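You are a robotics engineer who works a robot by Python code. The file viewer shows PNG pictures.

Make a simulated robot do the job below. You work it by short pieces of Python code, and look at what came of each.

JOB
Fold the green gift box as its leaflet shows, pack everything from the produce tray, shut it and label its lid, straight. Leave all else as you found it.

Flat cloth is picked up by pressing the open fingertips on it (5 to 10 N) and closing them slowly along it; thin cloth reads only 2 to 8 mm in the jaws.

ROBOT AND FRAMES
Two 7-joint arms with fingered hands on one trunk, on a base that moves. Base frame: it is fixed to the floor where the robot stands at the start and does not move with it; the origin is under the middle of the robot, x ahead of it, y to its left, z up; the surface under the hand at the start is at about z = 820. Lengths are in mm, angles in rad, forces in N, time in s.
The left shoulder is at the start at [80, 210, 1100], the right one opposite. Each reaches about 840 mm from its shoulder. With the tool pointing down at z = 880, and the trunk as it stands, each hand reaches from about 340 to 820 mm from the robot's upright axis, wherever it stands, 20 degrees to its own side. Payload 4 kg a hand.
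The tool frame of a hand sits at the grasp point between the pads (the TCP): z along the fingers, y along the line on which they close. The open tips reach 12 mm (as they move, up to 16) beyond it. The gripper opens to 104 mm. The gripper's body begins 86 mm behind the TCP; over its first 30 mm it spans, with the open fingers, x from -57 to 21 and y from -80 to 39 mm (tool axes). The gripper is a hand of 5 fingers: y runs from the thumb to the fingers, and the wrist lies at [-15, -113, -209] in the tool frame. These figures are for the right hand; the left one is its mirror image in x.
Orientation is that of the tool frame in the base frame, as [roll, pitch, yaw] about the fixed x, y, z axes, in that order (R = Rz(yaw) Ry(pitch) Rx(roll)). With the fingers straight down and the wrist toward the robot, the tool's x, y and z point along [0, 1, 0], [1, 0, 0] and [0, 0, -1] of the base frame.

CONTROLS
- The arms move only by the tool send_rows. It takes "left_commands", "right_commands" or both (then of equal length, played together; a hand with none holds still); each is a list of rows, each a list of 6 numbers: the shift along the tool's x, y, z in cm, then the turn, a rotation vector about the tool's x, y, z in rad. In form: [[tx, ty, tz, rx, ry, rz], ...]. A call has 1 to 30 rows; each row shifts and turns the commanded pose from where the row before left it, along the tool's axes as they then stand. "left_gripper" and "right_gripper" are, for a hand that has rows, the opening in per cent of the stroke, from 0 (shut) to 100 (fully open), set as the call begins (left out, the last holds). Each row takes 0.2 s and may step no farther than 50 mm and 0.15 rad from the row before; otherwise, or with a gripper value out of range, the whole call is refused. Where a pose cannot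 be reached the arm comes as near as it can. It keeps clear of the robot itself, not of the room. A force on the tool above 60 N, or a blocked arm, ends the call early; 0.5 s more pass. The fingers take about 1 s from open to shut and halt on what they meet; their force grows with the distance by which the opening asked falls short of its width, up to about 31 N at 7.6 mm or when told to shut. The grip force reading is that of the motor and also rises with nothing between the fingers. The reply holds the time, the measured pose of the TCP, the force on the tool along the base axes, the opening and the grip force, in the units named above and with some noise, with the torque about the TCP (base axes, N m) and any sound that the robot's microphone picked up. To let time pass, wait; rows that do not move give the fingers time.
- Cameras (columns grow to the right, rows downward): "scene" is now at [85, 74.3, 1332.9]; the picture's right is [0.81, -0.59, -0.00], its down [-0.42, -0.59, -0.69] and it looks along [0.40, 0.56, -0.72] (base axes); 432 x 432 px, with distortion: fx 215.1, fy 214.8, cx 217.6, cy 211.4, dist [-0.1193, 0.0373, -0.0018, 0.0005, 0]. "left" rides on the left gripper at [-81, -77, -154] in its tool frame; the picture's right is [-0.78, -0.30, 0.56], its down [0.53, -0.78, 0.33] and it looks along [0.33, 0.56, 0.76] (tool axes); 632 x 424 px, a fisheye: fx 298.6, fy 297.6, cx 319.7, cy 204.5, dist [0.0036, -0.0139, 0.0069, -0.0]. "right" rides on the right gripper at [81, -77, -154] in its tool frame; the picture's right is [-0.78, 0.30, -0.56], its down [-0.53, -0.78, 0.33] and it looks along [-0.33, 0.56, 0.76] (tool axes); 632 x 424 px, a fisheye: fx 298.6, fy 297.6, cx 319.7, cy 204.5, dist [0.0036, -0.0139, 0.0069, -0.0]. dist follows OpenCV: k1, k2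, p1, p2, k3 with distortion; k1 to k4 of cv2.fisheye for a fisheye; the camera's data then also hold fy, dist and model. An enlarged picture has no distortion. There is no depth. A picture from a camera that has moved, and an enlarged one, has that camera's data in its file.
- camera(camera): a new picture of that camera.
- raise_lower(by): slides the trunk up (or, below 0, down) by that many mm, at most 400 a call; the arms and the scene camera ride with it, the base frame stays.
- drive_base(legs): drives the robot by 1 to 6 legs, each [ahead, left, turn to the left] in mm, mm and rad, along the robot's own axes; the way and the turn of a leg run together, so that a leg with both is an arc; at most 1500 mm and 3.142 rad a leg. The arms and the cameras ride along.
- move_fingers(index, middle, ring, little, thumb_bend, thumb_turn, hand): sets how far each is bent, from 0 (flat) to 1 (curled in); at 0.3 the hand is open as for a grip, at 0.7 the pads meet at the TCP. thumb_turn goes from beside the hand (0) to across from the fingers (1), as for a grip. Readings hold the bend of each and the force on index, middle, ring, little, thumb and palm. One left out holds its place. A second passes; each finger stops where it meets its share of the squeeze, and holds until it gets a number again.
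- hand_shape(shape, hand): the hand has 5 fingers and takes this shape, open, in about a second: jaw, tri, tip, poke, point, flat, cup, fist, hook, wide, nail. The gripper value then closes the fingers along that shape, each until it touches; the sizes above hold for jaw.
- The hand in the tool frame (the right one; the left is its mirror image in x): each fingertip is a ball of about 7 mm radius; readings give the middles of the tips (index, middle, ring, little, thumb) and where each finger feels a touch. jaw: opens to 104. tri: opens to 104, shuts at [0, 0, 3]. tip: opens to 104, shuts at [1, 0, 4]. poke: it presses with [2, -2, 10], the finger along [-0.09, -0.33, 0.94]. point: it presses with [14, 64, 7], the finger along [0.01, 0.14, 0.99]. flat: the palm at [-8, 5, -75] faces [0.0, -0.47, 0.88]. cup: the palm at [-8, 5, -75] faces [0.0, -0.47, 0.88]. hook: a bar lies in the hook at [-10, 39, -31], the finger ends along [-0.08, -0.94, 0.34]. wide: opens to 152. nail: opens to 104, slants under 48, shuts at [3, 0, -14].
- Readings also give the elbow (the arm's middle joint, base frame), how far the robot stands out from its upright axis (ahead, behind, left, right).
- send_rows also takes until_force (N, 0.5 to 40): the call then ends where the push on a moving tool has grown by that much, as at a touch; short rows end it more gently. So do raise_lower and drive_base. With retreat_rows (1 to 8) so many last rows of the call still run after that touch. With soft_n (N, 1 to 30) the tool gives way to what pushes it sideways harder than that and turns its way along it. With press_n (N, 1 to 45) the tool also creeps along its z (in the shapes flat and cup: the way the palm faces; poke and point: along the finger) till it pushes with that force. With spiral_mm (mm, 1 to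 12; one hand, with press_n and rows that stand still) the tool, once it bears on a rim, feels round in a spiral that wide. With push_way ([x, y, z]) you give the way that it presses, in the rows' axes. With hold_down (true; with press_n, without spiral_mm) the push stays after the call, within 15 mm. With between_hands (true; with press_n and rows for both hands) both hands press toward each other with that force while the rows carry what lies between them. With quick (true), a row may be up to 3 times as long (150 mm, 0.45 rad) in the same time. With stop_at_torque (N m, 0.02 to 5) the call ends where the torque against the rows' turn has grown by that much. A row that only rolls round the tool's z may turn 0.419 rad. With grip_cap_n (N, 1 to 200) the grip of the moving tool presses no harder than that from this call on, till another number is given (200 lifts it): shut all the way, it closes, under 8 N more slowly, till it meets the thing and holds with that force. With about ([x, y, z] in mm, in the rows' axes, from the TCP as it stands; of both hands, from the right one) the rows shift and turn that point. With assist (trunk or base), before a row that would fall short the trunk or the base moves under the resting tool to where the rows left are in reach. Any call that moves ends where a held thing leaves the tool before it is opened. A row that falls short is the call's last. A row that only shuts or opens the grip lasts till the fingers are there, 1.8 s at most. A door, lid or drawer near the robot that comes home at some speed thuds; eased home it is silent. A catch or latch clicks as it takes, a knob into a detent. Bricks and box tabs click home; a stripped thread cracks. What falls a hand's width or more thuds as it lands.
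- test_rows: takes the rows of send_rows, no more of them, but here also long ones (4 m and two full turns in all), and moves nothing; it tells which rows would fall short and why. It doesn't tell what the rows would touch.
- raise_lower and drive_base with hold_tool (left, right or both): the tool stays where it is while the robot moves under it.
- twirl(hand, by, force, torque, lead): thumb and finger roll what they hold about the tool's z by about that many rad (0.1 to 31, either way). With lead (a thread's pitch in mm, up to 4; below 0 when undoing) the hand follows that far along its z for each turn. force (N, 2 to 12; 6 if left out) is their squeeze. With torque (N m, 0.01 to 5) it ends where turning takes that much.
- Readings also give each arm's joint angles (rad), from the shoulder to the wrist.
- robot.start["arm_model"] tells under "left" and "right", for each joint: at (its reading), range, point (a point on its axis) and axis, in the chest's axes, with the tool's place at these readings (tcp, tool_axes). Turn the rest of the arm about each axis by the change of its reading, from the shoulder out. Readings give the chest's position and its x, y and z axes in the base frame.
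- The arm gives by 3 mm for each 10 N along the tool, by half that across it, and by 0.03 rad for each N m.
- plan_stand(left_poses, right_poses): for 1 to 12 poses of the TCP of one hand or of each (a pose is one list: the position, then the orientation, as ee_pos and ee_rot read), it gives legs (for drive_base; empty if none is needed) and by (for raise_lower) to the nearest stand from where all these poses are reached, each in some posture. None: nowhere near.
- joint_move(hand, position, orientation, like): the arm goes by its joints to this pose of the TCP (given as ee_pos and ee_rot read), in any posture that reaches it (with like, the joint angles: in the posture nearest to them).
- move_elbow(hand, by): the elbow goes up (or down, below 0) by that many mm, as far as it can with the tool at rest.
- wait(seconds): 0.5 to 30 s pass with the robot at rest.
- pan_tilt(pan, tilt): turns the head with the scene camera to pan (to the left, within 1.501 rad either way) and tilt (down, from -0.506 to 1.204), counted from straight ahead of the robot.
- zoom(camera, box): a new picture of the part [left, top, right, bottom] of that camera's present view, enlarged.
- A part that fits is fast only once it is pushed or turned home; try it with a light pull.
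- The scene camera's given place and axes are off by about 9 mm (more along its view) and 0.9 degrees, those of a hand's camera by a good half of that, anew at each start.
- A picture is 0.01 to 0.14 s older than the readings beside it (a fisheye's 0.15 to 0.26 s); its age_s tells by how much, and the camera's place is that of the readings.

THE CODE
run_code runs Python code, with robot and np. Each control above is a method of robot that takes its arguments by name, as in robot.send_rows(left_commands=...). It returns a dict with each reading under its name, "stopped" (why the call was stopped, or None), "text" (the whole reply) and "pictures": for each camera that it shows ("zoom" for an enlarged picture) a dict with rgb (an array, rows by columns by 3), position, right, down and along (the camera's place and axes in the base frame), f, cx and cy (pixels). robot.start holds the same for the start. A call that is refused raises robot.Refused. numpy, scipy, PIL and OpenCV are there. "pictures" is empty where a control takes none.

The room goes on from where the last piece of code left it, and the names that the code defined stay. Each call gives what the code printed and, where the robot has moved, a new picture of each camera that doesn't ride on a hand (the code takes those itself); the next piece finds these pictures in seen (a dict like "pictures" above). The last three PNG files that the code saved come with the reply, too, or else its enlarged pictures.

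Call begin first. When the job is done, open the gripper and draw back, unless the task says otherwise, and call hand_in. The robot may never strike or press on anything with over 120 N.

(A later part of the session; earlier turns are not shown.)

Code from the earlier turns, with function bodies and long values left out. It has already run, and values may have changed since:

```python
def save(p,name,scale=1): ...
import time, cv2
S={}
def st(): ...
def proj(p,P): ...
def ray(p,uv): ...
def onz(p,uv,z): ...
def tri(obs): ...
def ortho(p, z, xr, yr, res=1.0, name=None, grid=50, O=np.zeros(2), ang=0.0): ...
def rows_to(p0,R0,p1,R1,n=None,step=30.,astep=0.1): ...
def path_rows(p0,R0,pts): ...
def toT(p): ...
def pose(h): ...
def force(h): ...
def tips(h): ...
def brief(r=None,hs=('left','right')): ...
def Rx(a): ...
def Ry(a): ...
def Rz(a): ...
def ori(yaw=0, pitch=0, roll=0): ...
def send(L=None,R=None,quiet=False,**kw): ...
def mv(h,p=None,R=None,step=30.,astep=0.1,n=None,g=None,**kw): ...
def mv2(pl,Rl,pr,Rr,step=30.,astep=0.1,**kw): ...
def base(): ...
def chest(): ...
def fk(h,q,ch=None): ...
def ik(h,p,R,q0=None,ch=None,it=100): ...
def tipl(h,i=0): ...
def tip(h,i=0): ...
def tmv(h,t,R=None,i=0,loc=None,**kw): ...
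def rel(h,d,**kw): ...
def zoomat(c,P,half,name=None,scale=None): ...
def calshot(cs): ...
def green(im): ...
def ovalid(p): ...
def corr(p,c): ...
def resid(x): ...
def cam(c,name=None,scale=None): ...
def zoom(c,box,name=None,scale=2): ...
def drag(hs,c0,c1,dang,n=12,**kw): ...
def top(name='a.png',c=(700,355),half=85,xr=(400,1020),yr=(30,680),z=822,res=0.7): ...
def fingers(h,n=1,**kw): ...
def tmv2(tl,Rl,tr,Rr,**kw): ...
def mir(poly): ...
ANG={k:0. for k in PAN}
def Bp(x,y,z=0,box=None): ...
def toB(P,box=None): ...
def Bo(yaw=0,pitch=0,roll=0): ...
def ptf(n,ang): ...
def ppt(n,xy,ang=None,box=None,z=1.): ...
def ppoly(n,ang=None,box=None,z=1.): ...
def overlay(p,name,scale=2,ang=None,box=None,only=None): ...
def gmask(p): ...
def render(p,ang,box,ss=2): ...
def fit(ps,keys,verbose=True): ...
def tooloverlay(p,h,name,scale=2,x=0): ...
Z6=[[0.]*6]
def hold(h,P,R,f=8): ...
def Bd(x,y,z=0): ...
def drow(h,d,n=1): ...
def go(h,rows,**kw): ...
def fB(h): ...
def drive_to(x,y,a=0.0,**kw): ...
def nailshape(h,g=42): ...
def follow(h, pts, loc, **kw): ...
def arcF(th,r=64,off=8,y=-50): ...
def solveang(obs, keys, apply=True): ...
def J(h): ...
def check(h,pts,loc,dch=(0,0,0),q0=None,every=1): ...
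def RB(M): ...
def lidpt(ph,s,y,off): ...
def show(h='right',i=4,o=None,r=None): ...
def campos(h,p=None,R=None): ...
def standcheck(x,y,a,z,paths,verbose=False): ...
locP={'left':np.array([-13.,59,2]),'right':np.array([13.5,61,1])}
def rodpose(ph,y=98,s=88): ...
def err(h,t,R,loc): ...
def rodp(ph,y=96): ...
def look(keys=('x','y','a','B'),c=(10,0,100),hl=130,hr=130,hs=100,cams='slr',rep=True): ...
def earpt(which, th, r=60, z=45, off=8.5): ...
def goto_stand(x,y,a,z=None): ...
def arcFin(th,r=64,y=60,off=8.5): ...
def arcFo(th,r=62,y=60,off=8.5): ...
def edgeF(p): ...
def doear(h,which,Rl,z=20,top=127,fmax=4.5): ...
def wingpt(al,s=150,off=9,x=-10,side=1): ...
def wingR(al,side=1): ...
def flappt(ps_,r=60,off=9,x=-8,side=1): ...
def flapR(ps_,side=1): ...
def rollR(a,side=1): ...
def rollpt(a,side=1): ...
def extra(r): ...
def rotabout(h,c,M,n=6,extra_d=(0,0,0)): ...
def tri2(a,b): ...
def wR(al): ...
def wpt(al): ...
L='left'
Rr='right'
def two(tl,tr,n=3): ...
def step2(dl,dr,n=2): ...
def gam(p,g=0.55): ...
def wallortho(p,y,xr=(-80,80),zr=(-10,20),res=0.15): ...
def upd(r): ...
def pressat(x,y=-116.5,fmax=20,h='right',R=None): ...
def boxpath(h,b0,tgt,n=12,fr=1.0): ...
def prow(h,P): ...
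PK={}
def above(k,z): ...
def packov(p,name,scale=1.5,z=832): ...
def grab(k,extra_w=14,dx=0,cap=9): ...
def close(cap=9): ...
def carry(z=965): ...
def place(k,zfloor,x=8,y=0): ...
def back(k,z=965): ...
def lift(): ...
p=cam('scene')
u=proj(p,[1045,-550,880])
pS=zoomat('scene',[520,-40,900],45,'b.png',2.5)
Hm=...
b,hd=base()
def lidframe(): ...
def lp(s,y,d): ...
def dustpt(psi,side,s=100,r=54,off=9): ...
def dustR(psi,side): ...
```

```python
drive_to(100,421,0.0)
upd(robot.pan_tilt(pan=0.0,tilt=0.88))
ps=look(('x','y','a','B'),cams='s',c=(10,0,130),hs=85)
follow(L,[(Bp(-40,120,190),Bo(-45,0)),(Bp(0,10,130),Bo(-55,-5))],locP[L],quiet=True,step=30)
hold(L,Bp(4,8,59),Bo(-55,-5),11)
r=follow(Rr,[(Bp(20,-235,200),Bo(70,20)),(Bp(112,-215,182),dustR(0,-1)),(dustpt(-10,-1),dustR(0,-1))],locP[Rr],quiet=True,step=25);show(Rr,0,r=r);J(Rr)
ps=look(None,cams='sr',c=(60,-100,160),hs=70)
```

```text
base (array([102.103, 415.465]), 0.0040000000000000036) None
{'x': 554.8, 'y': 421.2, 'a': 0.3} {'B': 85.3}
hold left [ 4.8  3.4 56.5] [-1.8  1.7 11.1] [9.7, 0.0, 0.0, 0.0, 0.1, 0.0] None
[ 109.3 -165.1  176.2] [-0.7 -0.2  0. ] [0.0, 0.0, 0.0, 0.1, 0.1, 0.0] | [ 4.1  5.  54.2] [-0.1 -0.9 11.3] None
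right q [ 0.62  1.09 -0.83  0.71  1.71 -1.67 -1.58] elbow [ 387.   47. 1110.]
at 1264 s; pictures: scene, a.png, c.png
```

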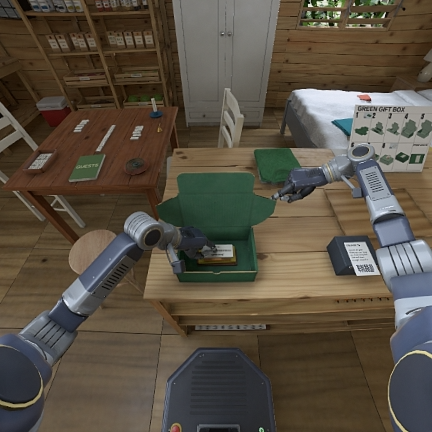

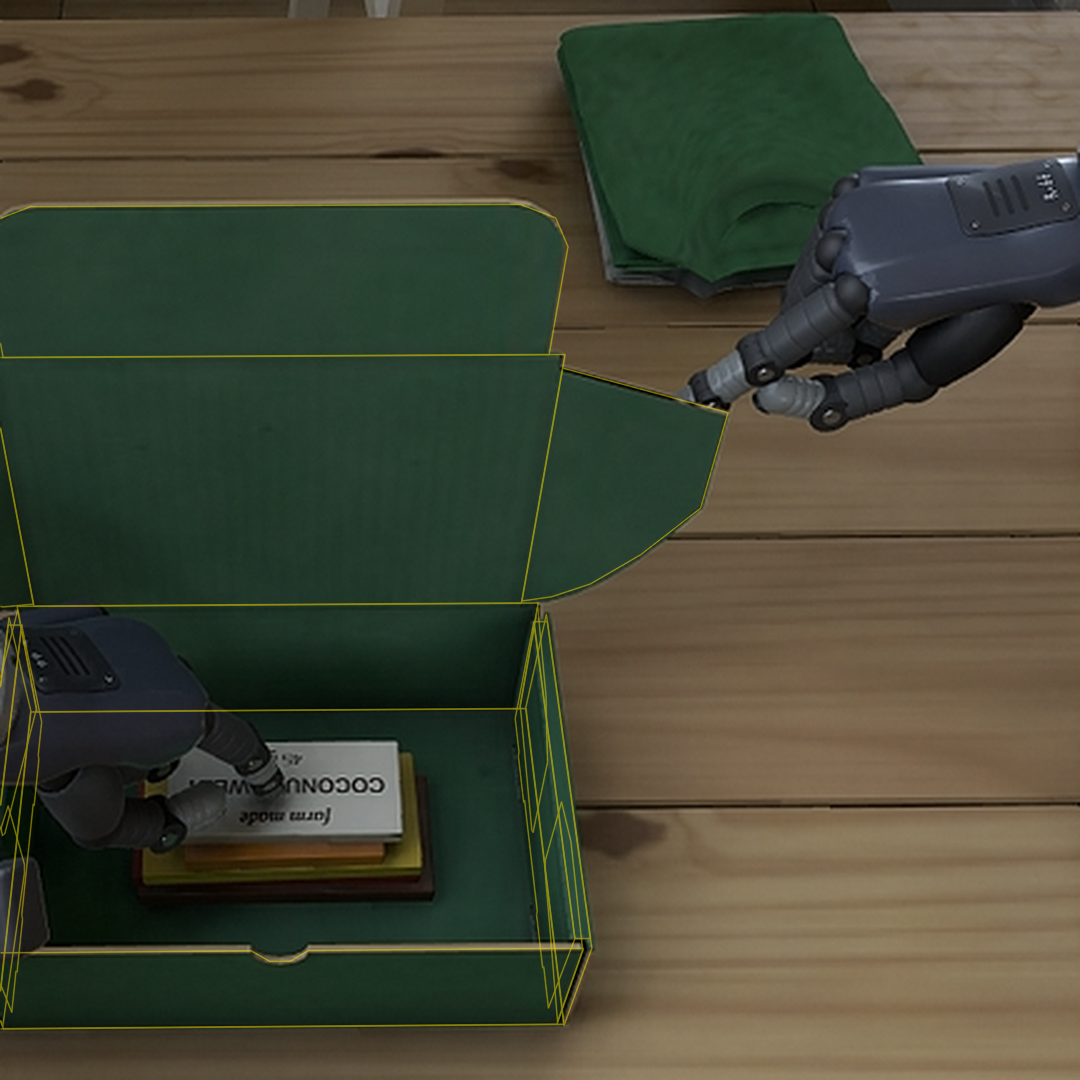

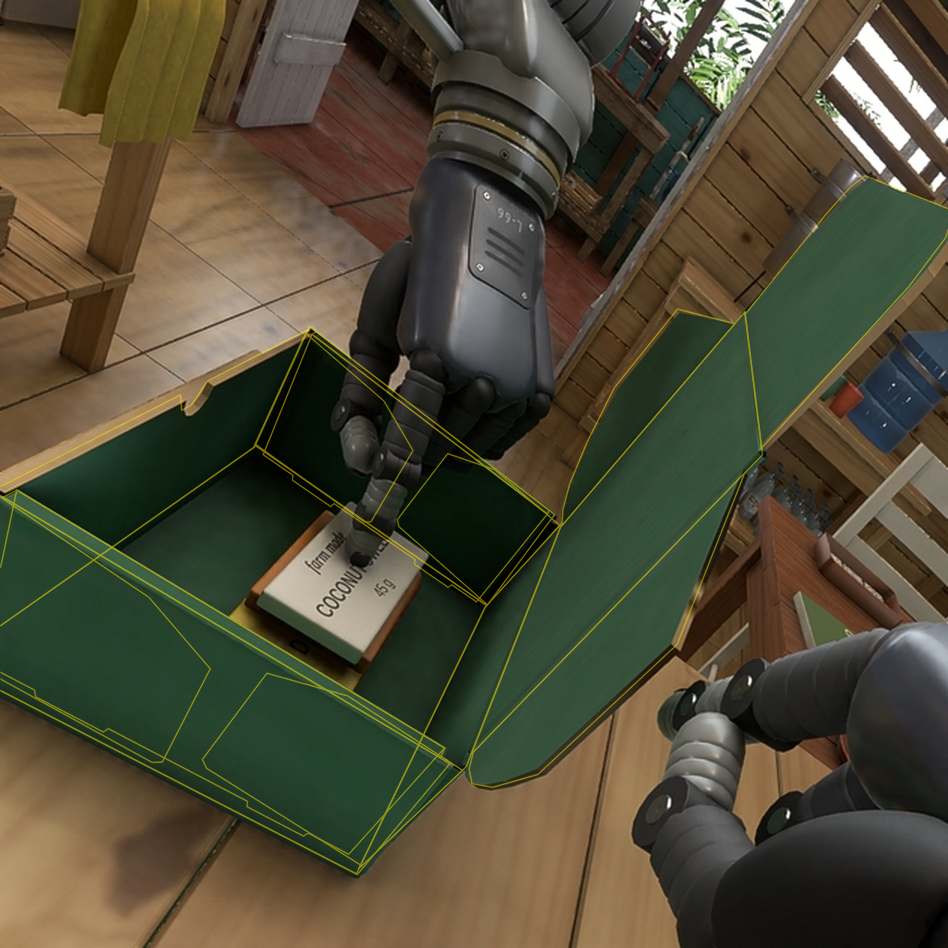

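```python
A0=dict(ANG)
def sweep(h,side,aa,**kw):
    sv=dict(ANG);ANG.update(B=A0['B'],lid=A0['lid']+kw.pop('dl',0))
    r=follow(h,[(dustpt(a,side,**kw),dustR(a,side)) for a in aa],locP[h],quiet=True,step=12);ANG.update(sv);show(h,0,r=r)
sweep(Rr,-1,(0,10,20,30));sweep(Rr,-1,(40,50,60),dl=2)
ANG['dR']=50
ps=look(('B','lid','dR'),cams='sr',c=(60,-60,160),hs=80,hr=160)
```

```text
[  72.  -156.9  180.3] [1.3 0.7 1.9] [1.1, 0.0, 0.0, 0.0, 0.0, 0.1] | [ 4.3  5.  54.3] [ 0.   0.3 10.5] None
[  42.8 -149.5  178. ] [ 1.5 -6.2 -0.2] [3.6, 0.1, 0.0, 0.0, 3.8, 0.0] | [ 4.8  5.3 57.1] [-0.6  0.7 11.4] None
{'x': 554.8, 'y': 421.2, 'a': 0.3} {'B': 87.1, 'lid': 17.5, 'dR': 51.0}
at 1268 s; pictures: scene, a.png, c.png
```

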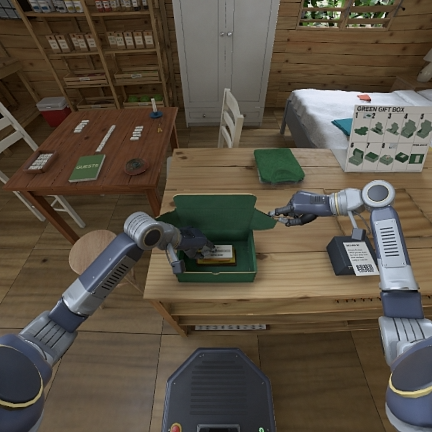

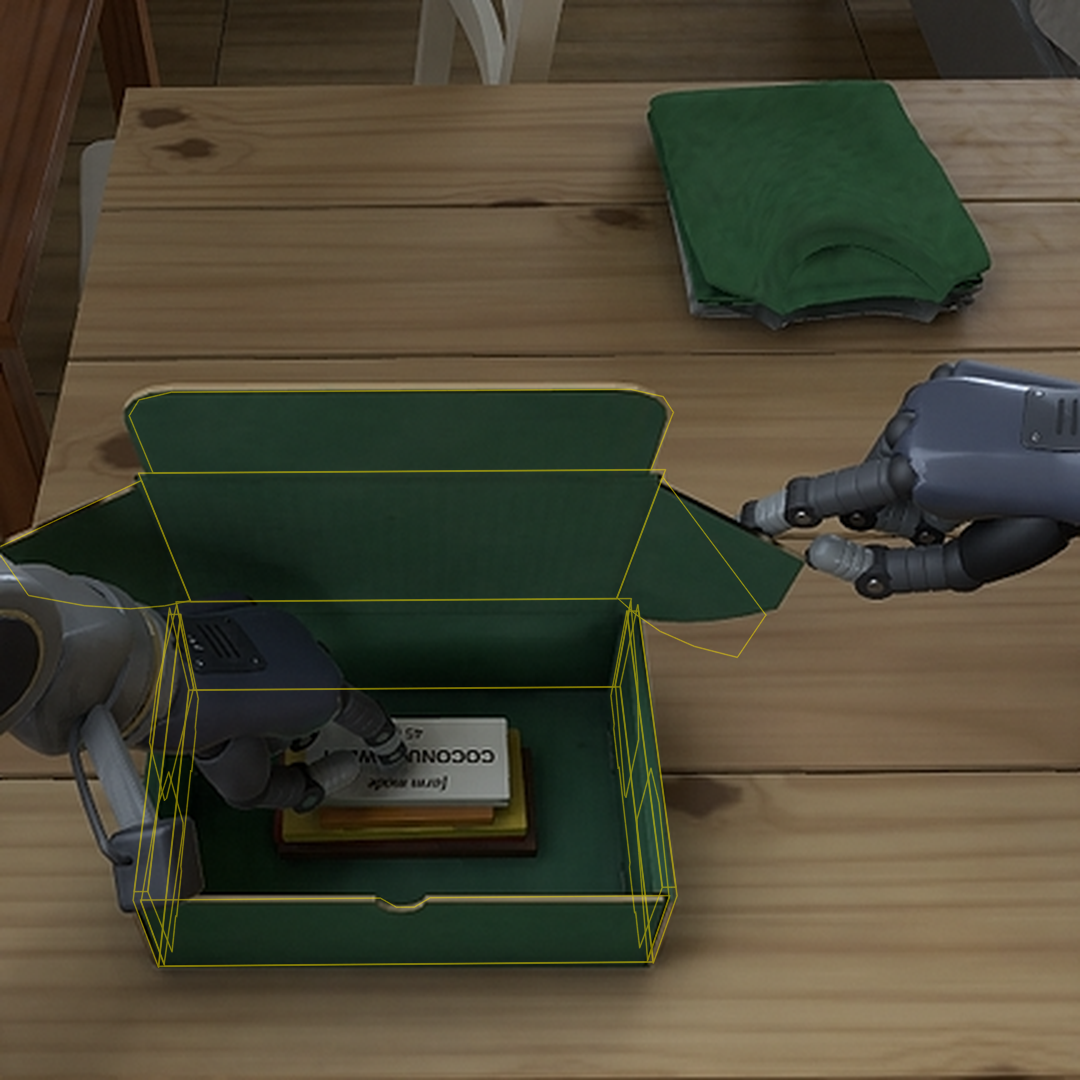

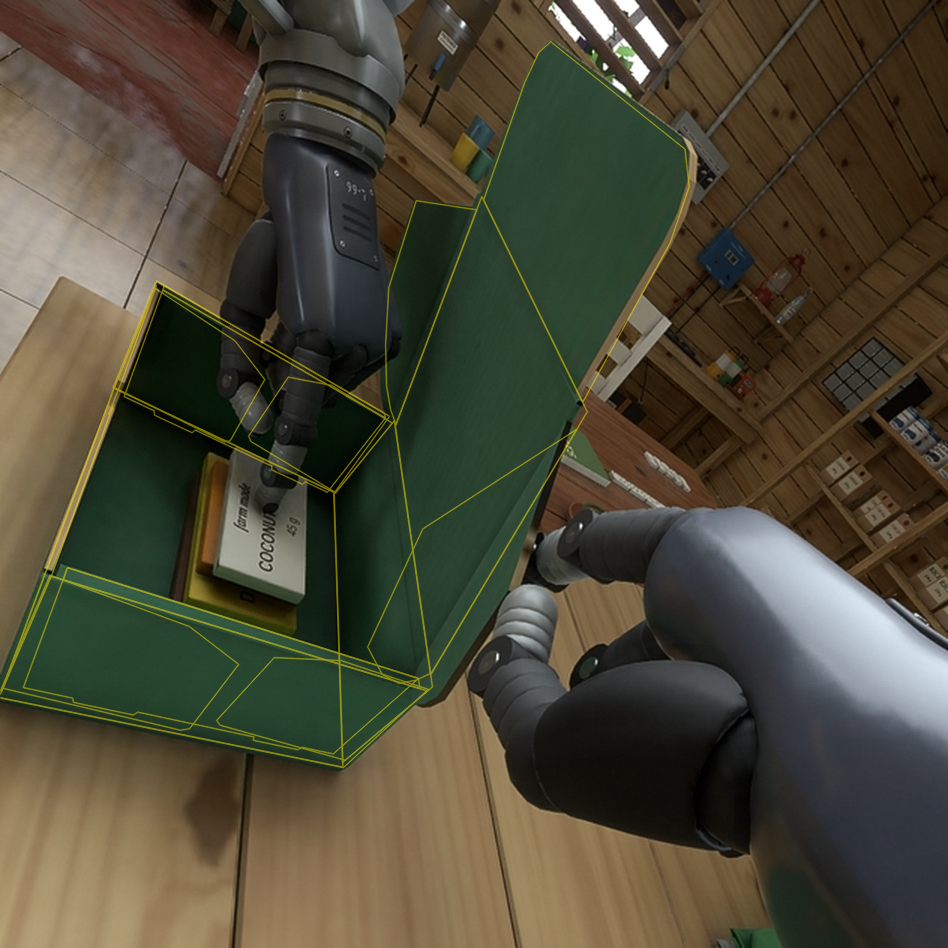

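```python
ANG.update(B=A0['B'],lid=A0['lid'])
r=follow(Rr,[(Bp(62,-168,178),dustR(30,-1)),(Bp(108,-168,165),dustR(0,-1))],locP[Rr],quiet=True,step=15);show(Rr,0,r=r)
ANG['dR']=5
ps=look(('x','y','a','B','lid','dR'),cams='sr',c=(60,-60,160),hs=80,hr=160)
rel(L,[0,0,14],quiet=True)
Rh=Bo(-84,-5)
r=tmv(L,Bp(0,6,66),Rh,loc=locP[L],quiet=True);show(L,0,r=r)
for k in range(6):
    r=rel(L,Bd(4,0,0),n=2,quiet=True);go(L,Z6*2,quiet=True);show(L,0,r=r)
    if fB(L)[0]<-0.9: break
ps=look(('B','lid'),cams='sr',c=(60,-20,140),hs=80,hr=130)
```

```text
[ 108.6 -163.7  164.9] [-0.1 -0.2 -0.6] [0.1, 0.0, 0.0, 0.1, 0.0, 0.0] | [ 3.4  3.7 56.1] [-0.7  1.9 10. ] None
{'x': 554.1, 'y': 420.3, 'a': -0.3} {'B': 90.0, 'lid': 3.6, 'dR': 6.7}
[ 0.1  9.  65.9] [0.5 0.2 0.1] [0.0, 0.0, 0.0, 0.0, 0.0, 0.1] | [ 111.4 -162.2  164.8] [ 0.3 -0.3  0.3] None
[ 3.3  7.9 63.8] [-0.5 -0.2 -0.3] [0.1, 0.0, 0.0, 0.0, 0.0, 0.1] | [ 111.3 -162.1  164.8] [-0.4  1.   0.1] None
[ 7.1  8.  66.1] [-0.9  0.3 -2. ] [0.1, 0.1, 0.1, 0.1, 0.1, 0.6] | [ 111.3 -162.1  164.8] [ 0.2 -0.3  0.3] None
{'x': 554.1, 'y': 420.3, 'a': -0.3} {'B': 89.4, 'lid': 0.9}
at 1276 s; pictures: scene, a.png, c.png
```

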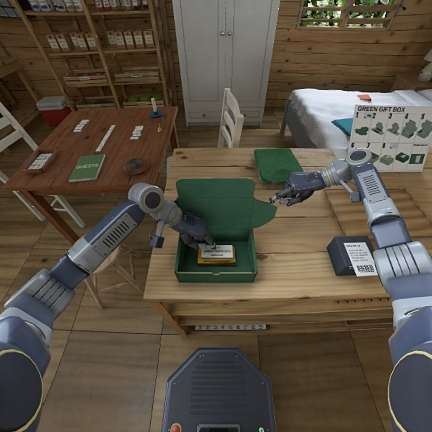

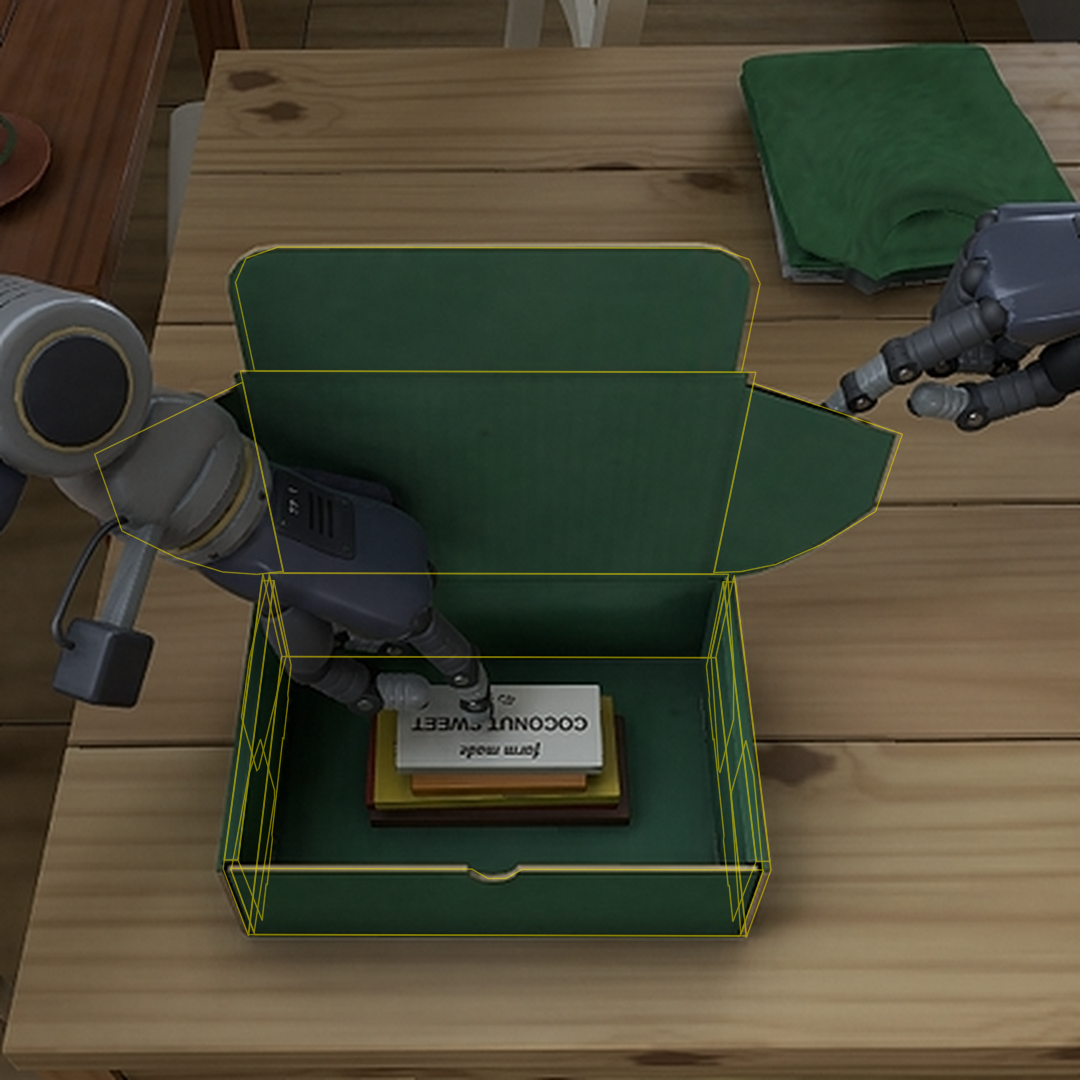

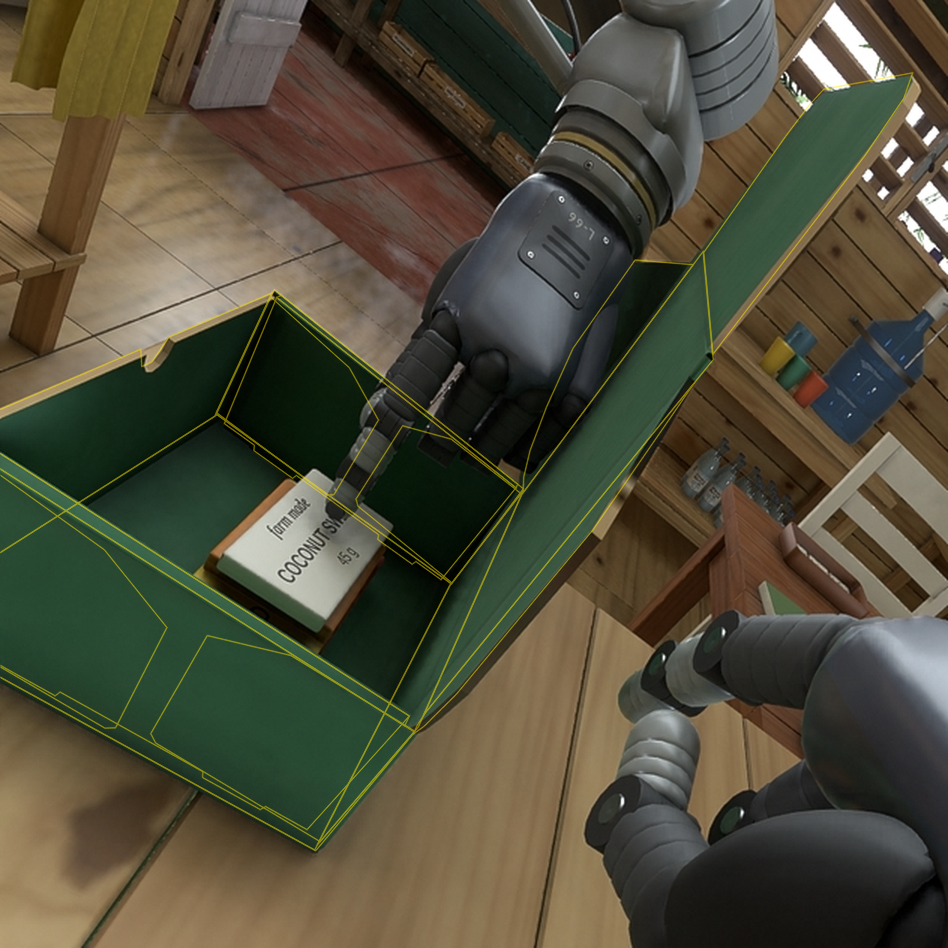

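```python
r=rel(L,[0,0,-12],n=4,until_force=2.5,quiet=True)
r=go(L,Z6*4,press_n=12,hold_down=True,quiet=True);show(L,0,r=r)
ps=look(('x','y','a','B','lid'),cams='s',c=(20,0,130),hs=85)
A0=dict(ANG)
def dustR(psi,side): return Bo(-side*np.interp(psi,[0,45,90,130],[92,88,66,36]),np.interp(psi,[0,90],[28,25]))
sweep(Rr,-1,(-5,5,15,25),s=85,r=56);sweep(Rr,-1,(35,45),dl=2,s=85,r=56)
ANG['dR']=40
ps=look(('lid','dR'),cams='sr',c=(60,-60,160),hs=80,hr=160)
```

```text
[ 8.5  6.1 55.1] [-0.7  3.  10.2] [9.9, 0.0, 0.0, 0.0, 0.0, 0.7] | [ 110.2 -161.3  164.9] [ 1.  -0.5  0.5] None
{'x': 553.1, 'y': 422.2, 'a': 0.0} {'B': 88.8, 'lid': 1.0}
[  66.7 -163.2  164.5] [ 1.3 -1.3 -0.2] [1.6, 0.1, 0.0, 0.1, 0.0, 0.0] | [ 9.4  2.5 55.3] [-2.8  2.5 10.3] None
[  42.9 -155.5  163.2] [ 1.3 -1.1  0.6] [2.3, 0.0, 0.0, 0.0, 0.0, 0.0] | [ 9.7  1.9 55.5] [-3.9  2.7 12. ] None
{'x': 553.1, 'y': 422.2, 'a': 0.0} {'lid': 1.5, 'dR': 49.3}
at 1282 s; pictures: scene, a.png, c.png
```

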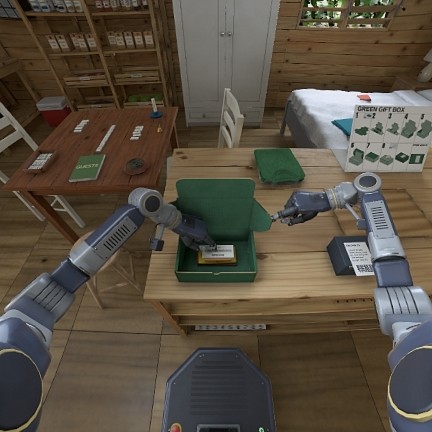

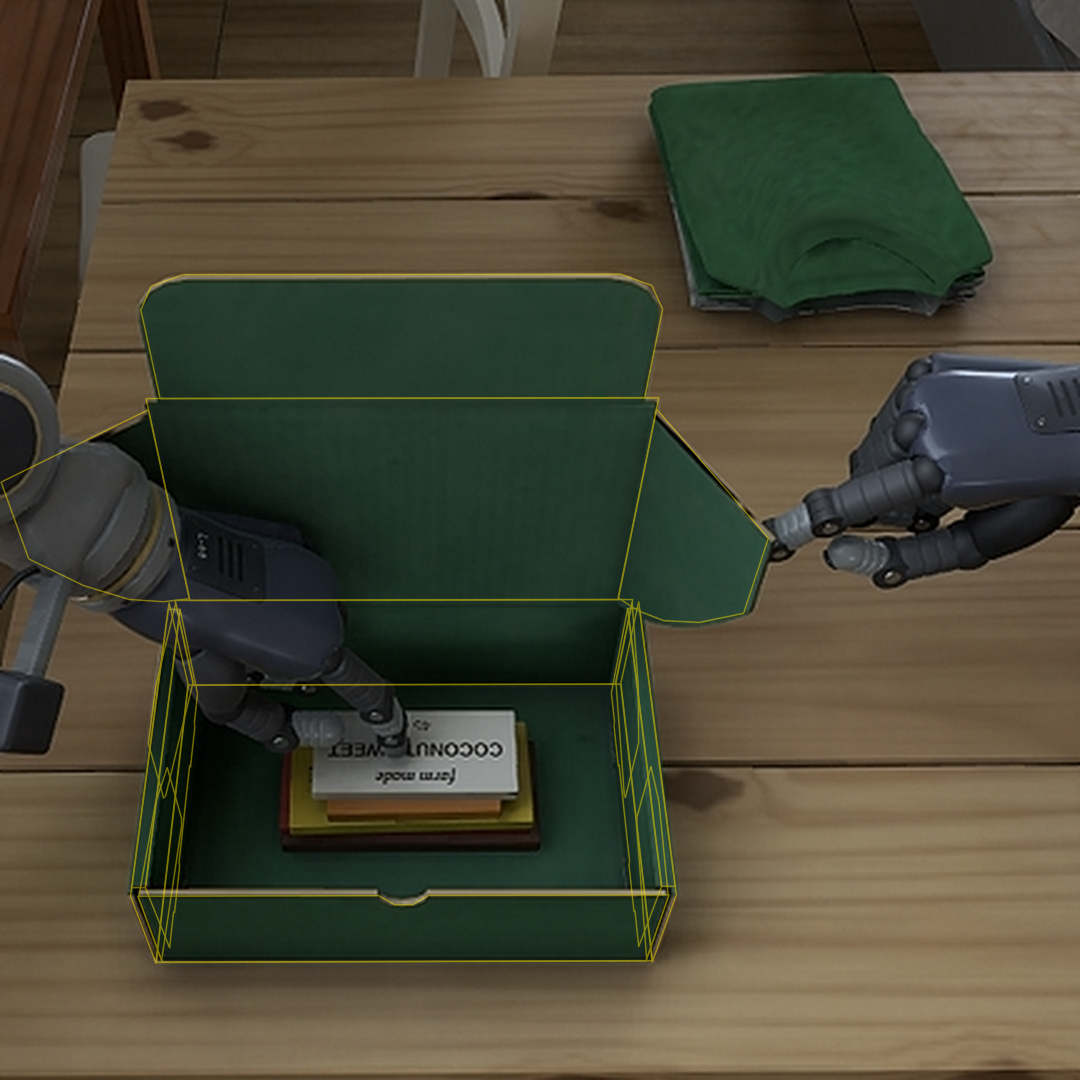

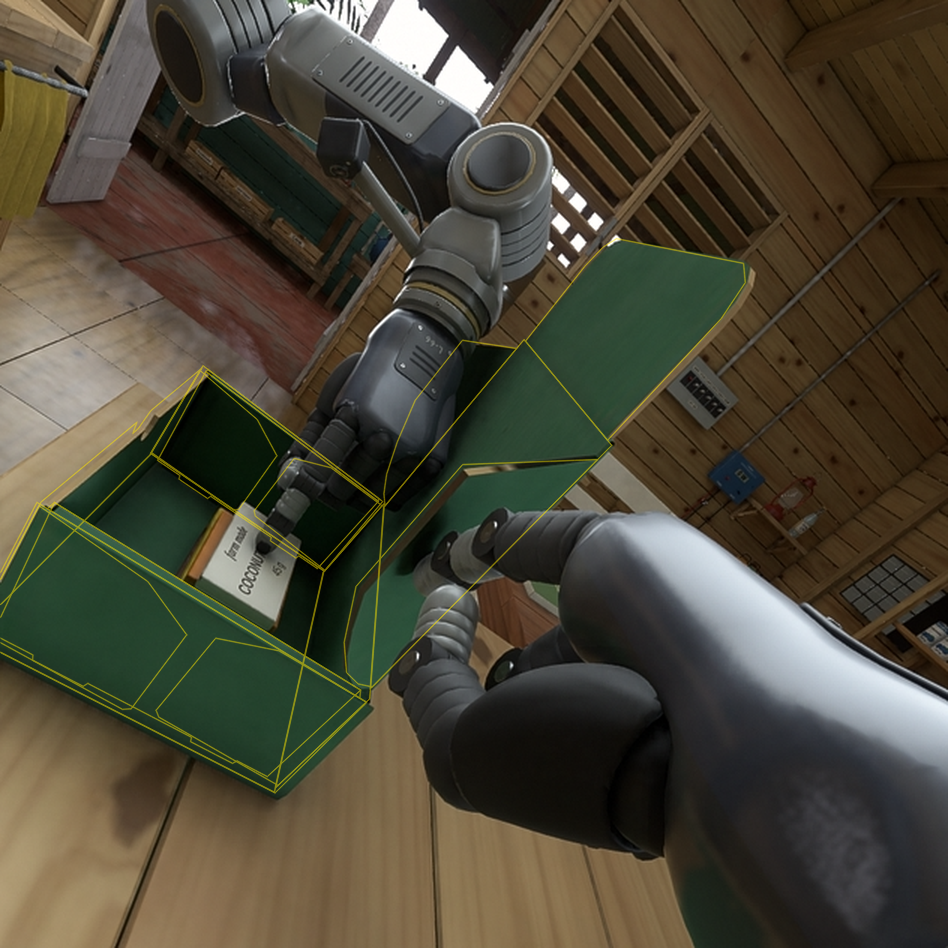

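```python
sweep(Rr,-1,(55,65,75),dl=1,s=88,r=54);sweep(Rr,-1,(85,95,105),s=88,r=54);sweep(Rr,-1,(113,121),s=88,r=54)
ANG['dR']=120
ps=look(('x','y','a','dR'),cams='s',c=(40,-30,140),hs=85);save(ps['s'],'b.png',2)
sweep(Rr,-1,(105,90,75,60),s=88,r=54)
ANG['dR']=80
ps=look(('dR',),cams='sr',c=(40,-60,140),hs=70,hr=160)
```

```text
[  27.1 -130.3  167. ] [ 0.8 -1.9 -0.3] [1.7, 0.0, 0.0, 0.1, 0.1, 0.0] | [10.3  3.4 55.7] [-1.4  1.  13. ] None
[  24.6 -105.5  167.8] [-0.5 -0.5 -0.3] [1.7, 0.0, 0.1, 0.1, 0.1, 0.0] | [10.1  3.9 55.7] [-0.2 -0.7 11.3] None
[ 31.7 -86.7 167.8] [-0.3 -1.9  0.5] [2.1, 0.0, 0.0, 0.0, 0.0, 0.0] | [10.2  3.2 55.5] [ 0.1 -0.9 11.6] None
{'x': 556.1, 'y': 422.2, 'a': 0.4} {'dR': 120.5}
[  35.  -143.4  167.4] [ 0.4  0.2 -0.8] [0.0, 0.0, 0.1, 0.1, 0.0, 0.1] | [ 7.2  3.4 56.2] [ 1.4 -1.4 12.2] None
{'x': 556.1, 'y': 422.2, 'a': 0.4} {'dR': 86.2}
at 1290 s; pictures: scene, b.png, a.png, c.png
```

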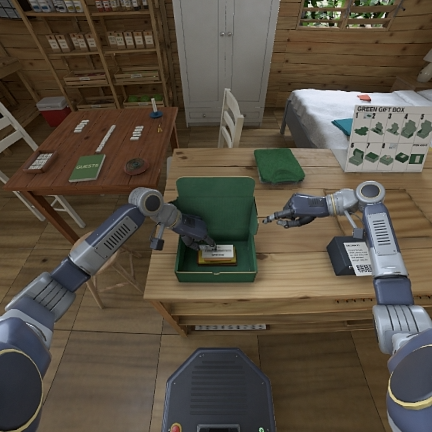

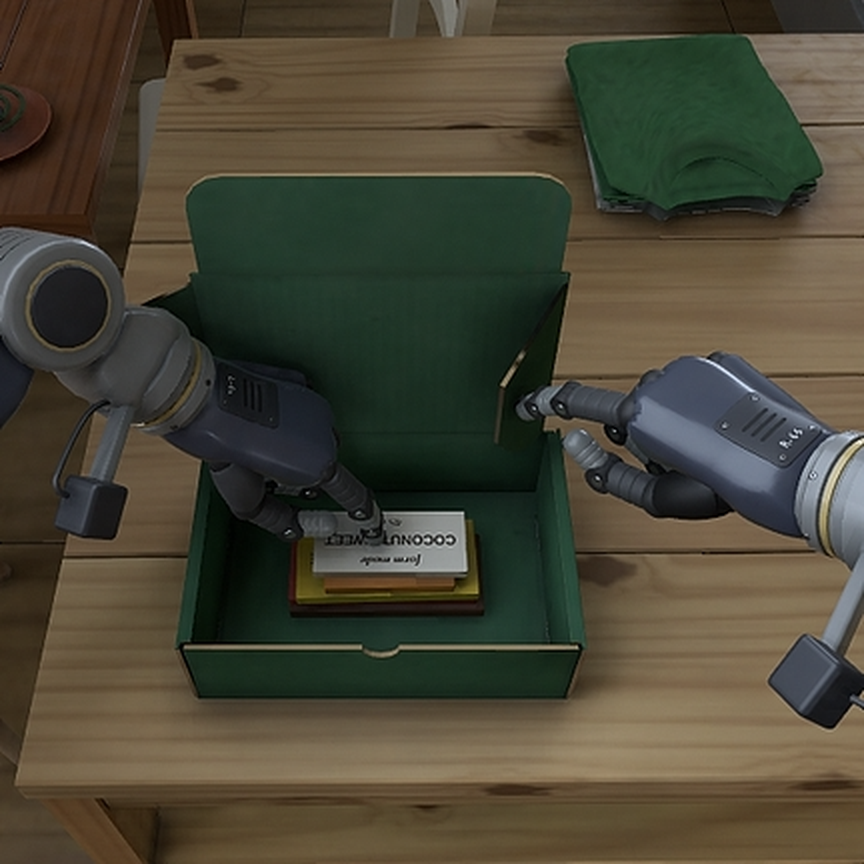

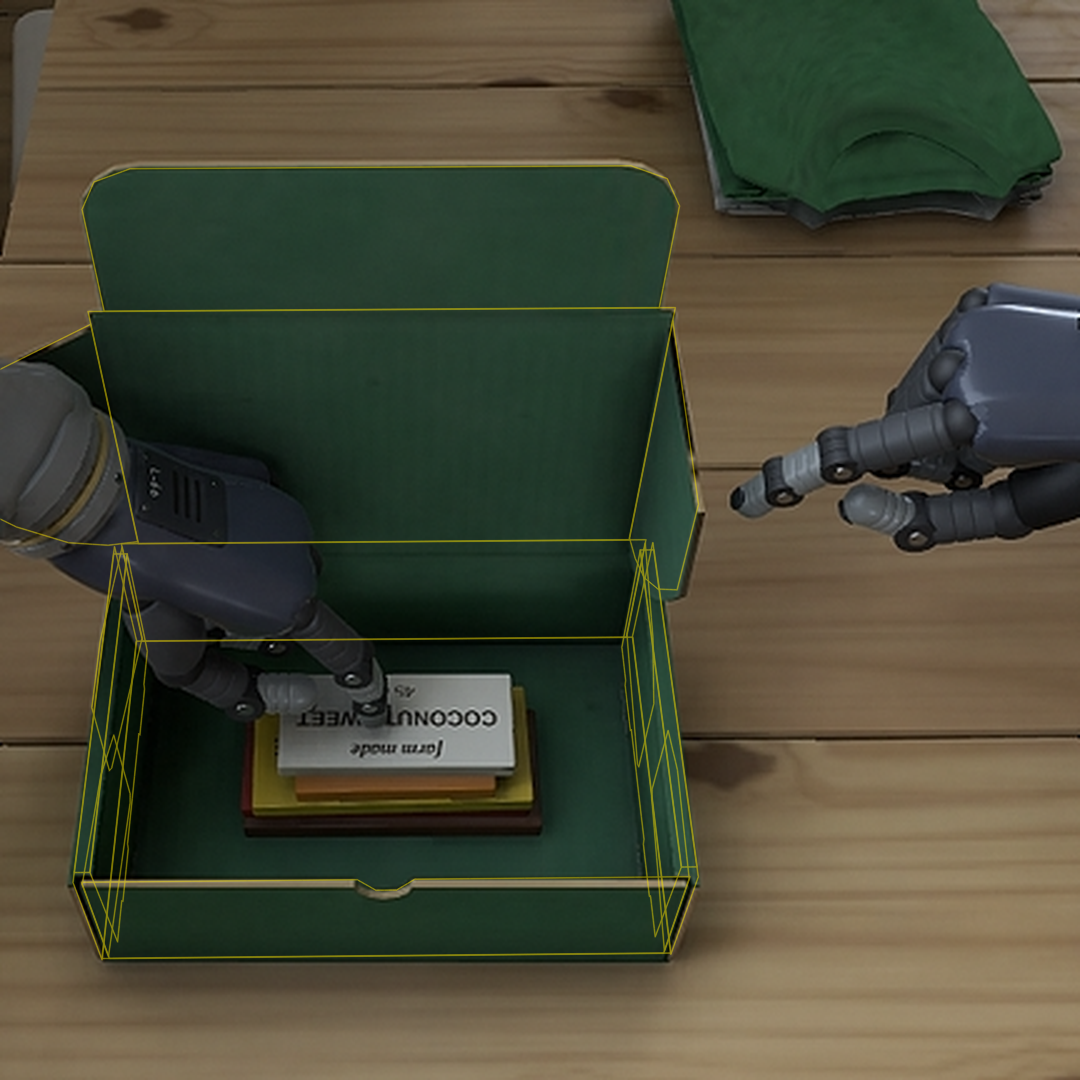

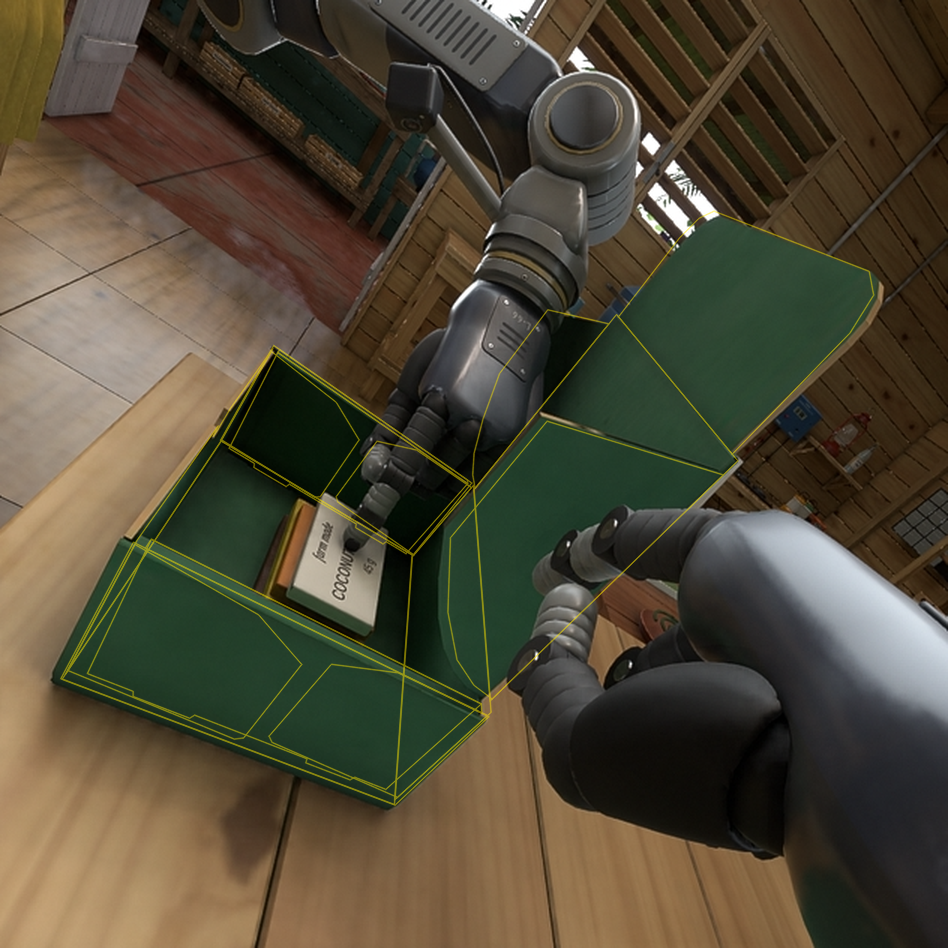

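```python
r=follow(L,[(Bp(0,6,80),Rh),(Bp(-20,20,150),Bo(-70,0)),(Bp(-30,200,200),Bo(-70,20)),(Bp(20,240,185),Bo(-85,28))],locP[L],quiet=True,step=25);show(L,0,r=r)
r=follow(Rr,[(Bp(-30,-150,180),Bo(65,15)),(Bp(-50,-20,150),Bo(60,-5)),(Bp(-15,38,100),Bo(72,-8)),(Bp(0,38,66),Bo(72,-8))],locP[Rr],quiet=True,step=20);show(Rr,0,r=r)
for k in range(7):
    r=rel(Rr,Bd(4,0,0),n=2,quiet=True);go(Rr,Z6*2,quiet=True);show(Rr,0,r=r)
    if fB(Rr)[0]<-0.9 or toB(tip(Rr))[0]>20: break
ps=look(('x','y','a','B','lid','dR','dL'),cams='sl',c=(40,0,140),hs=85,hl=150)
```

```text
[ 21.8 241.7 185.9] [ 0.2 -0.2 -0.9] [0.0, 0.0, 0.1, 0.0, 0.0, 0.0] | [  35.6 -144.   166.2] [0.5 0.5 0.7] None
[-0.8 39.  66.9] [-0.3 -0.3 -0.2] [0.0, 0.1, 0.0, 0.1, 0.1, 0.0] | [ 20.5 242.4 185.6] [ 0.3 -1.  -0.3] None
[ 2.1 39.9 68.6] [-0.8  0.4 -0.4] [0.0, 0.0, 0.0, 0.0, 0.1, 0.0] | [ 20.5 242.4 185.6] [-0.  -0.1 -0.8] None
[ 6.3 40.  68.4] [-1.3 -0.1 -0.6] [0.0, 0.0, 0.0, 0.0, 0.0, 0.0] | [ 20.5 242.4 185.7] [ 0.8 -0.1 -0.6] None
{'x': 555.7, 'y': 421.5, 'a': 0.1} {'B': 89.0, 'lid': 1.5, 'dR': 87.8, 'dL': 20.7}
at 1302 s; pictures: scene, a.png, b.png
```

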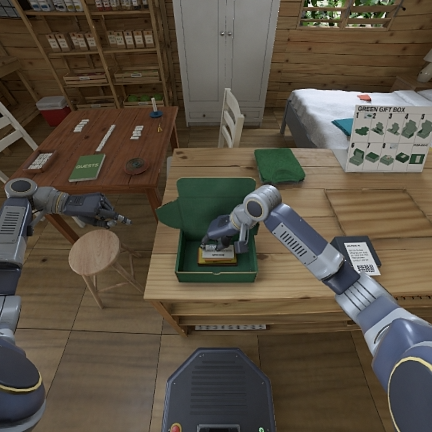

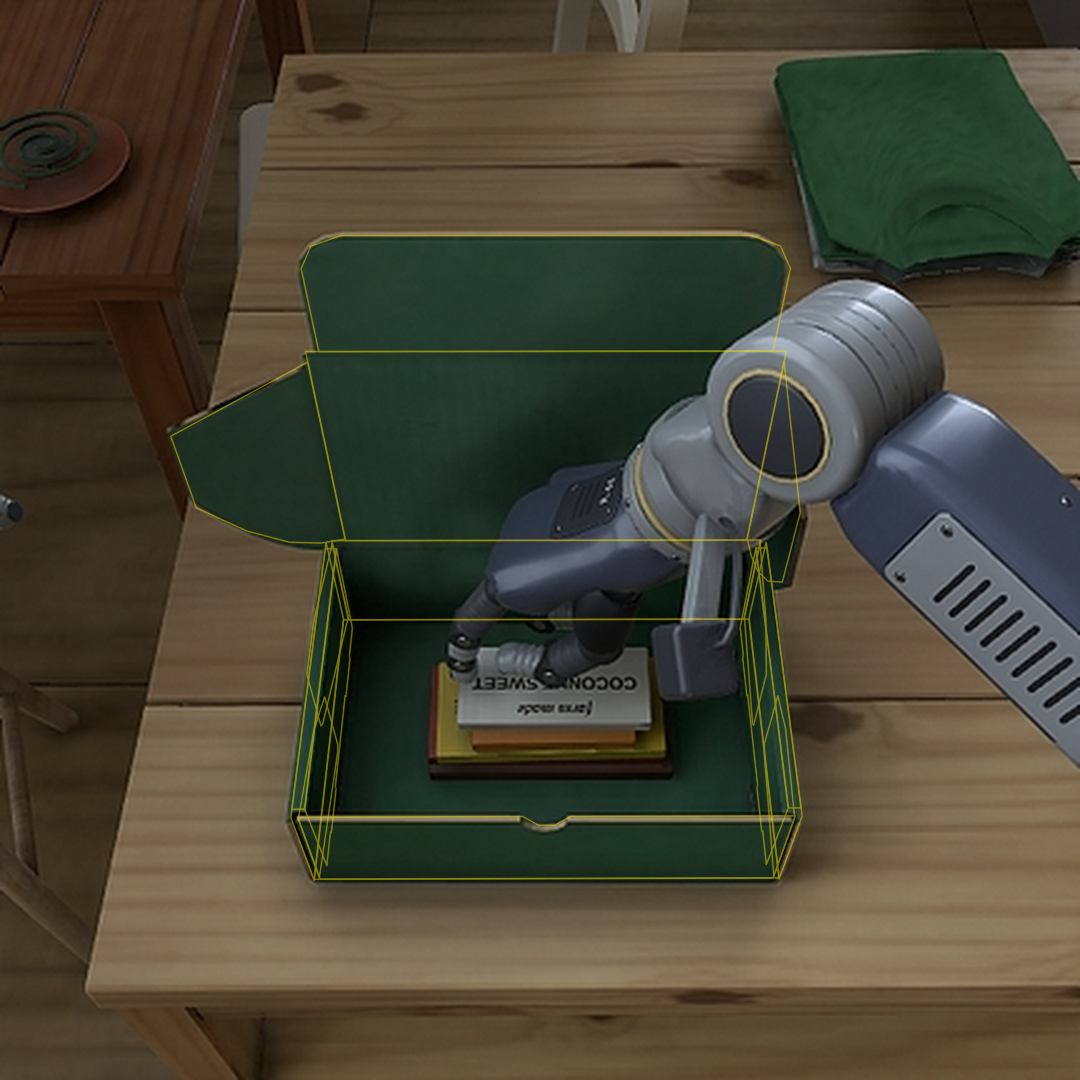

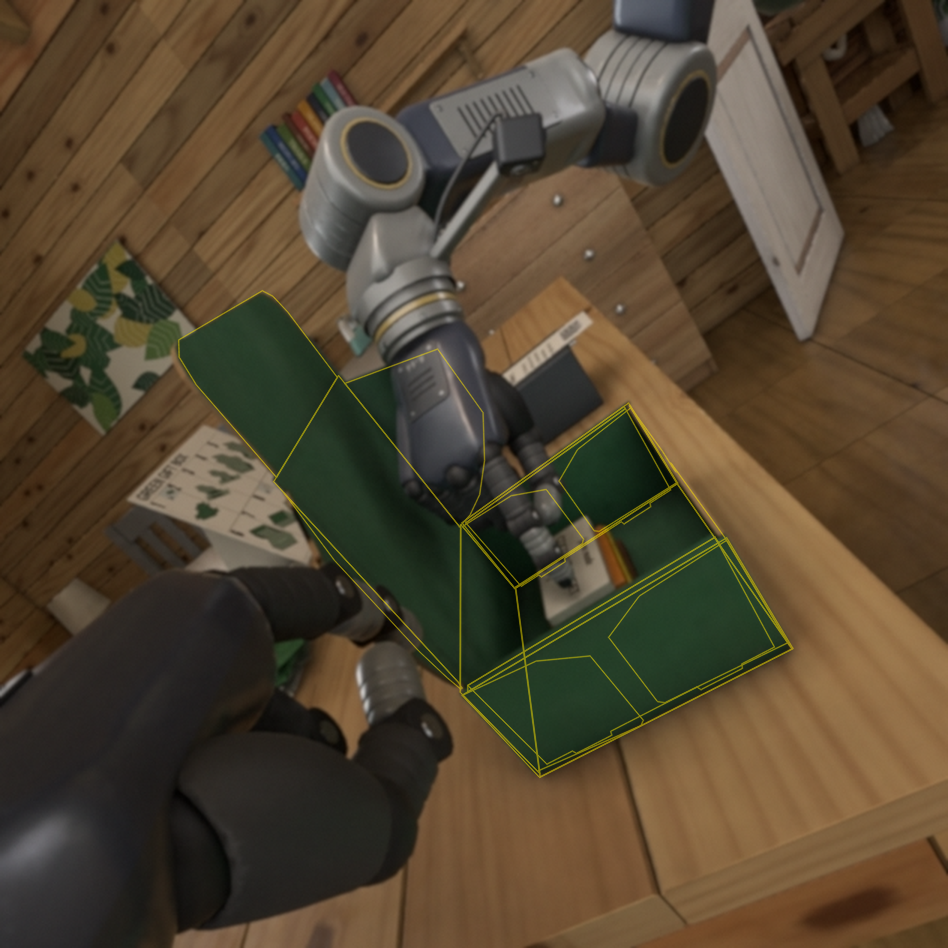

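```python
r=tmv(Rr,Bp(15,30,66),Bo(72,-8),loc=locP[Rr],quiet=True,n=4);go(Rr,Z6*3,quiet=True);show(Rr,0,r=r)
r=rel(Rr,[0,0,-12],n=4,until_force=2.5,quiet=True)
r=go(Rr,Z6*4,press_n=12,hold_down=True,quiet=True);show(Rr,0,r=r)
ps=look(('x','y','a','B','lid'),cams='s',c=(20,0,130),hs=85)
A0=dict(ANG)
r=follow(L,[(Bp(95,215,170),dustR(0,1)),(dustpt(5,1,85,56),dustR(5,1))],locP[L],quiet=True,step=25);show(L,0,r=r)
sweep(L,1,(15,25,35),s=85,r=56,dl=1);sweep(L,1,(45,55),dl=2,s=85,r=56)
ANG['dL']=50
ps=look(('lid','dL'),cams='sl',c=(60,60,160),hs=80,hl=160)
```

```text
[15.3 30.3 68.3] [-0.7  0.6  0. ] [0.0, 0.0, 0.0, 0.0, 0.0, 0.0] | [ 19.3 243.1 185.6] [ 0.3 -0.8  1. ] None
[15.8 31.8 56.1] [-0.2 -2.6  9.8] [9.3, 0.0, 0.0, 0.0, 0.0, 0.0] | [ 20.3 241.8 186.2] [ 0.3 -0.3 -0.8] None
{'x': 553.7, 'y': 422.5, 'a': -0.1} {'B': 88.2, 'lid': 1.9}
[ 83.4 165.7 161.8] [ 1.2 -0.2  0.4] [0.0, 0.0, 0.0, 0.0, 0.1, 0.0] | [18.6 31.2 54.7] [ 0.2 -1.2 12.6] None
[ 54.9 163.7 161.6] [2.1 0.9 0.4] [1.5, 0.1, 0.0, 0.1, 0.0, 0.0] | [18.5 32.  57.6] [-1.7 -0.2 12.5] None
[ 36.2 150.4 162.3] [ 0.8  1.6 -0.4] [2.1, 0.0, 0.0, 0.0, 0.0, 0.1] | [17.5 31.9 57.7] [-1.3 -0.5 11.8] None
{'x': 553.7, 'y': 422.5, 'a': -0.1} {'lid': 3.1, 'dL': 53.7}
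at 1312 s; pictures: scene, a.png, b.png
```

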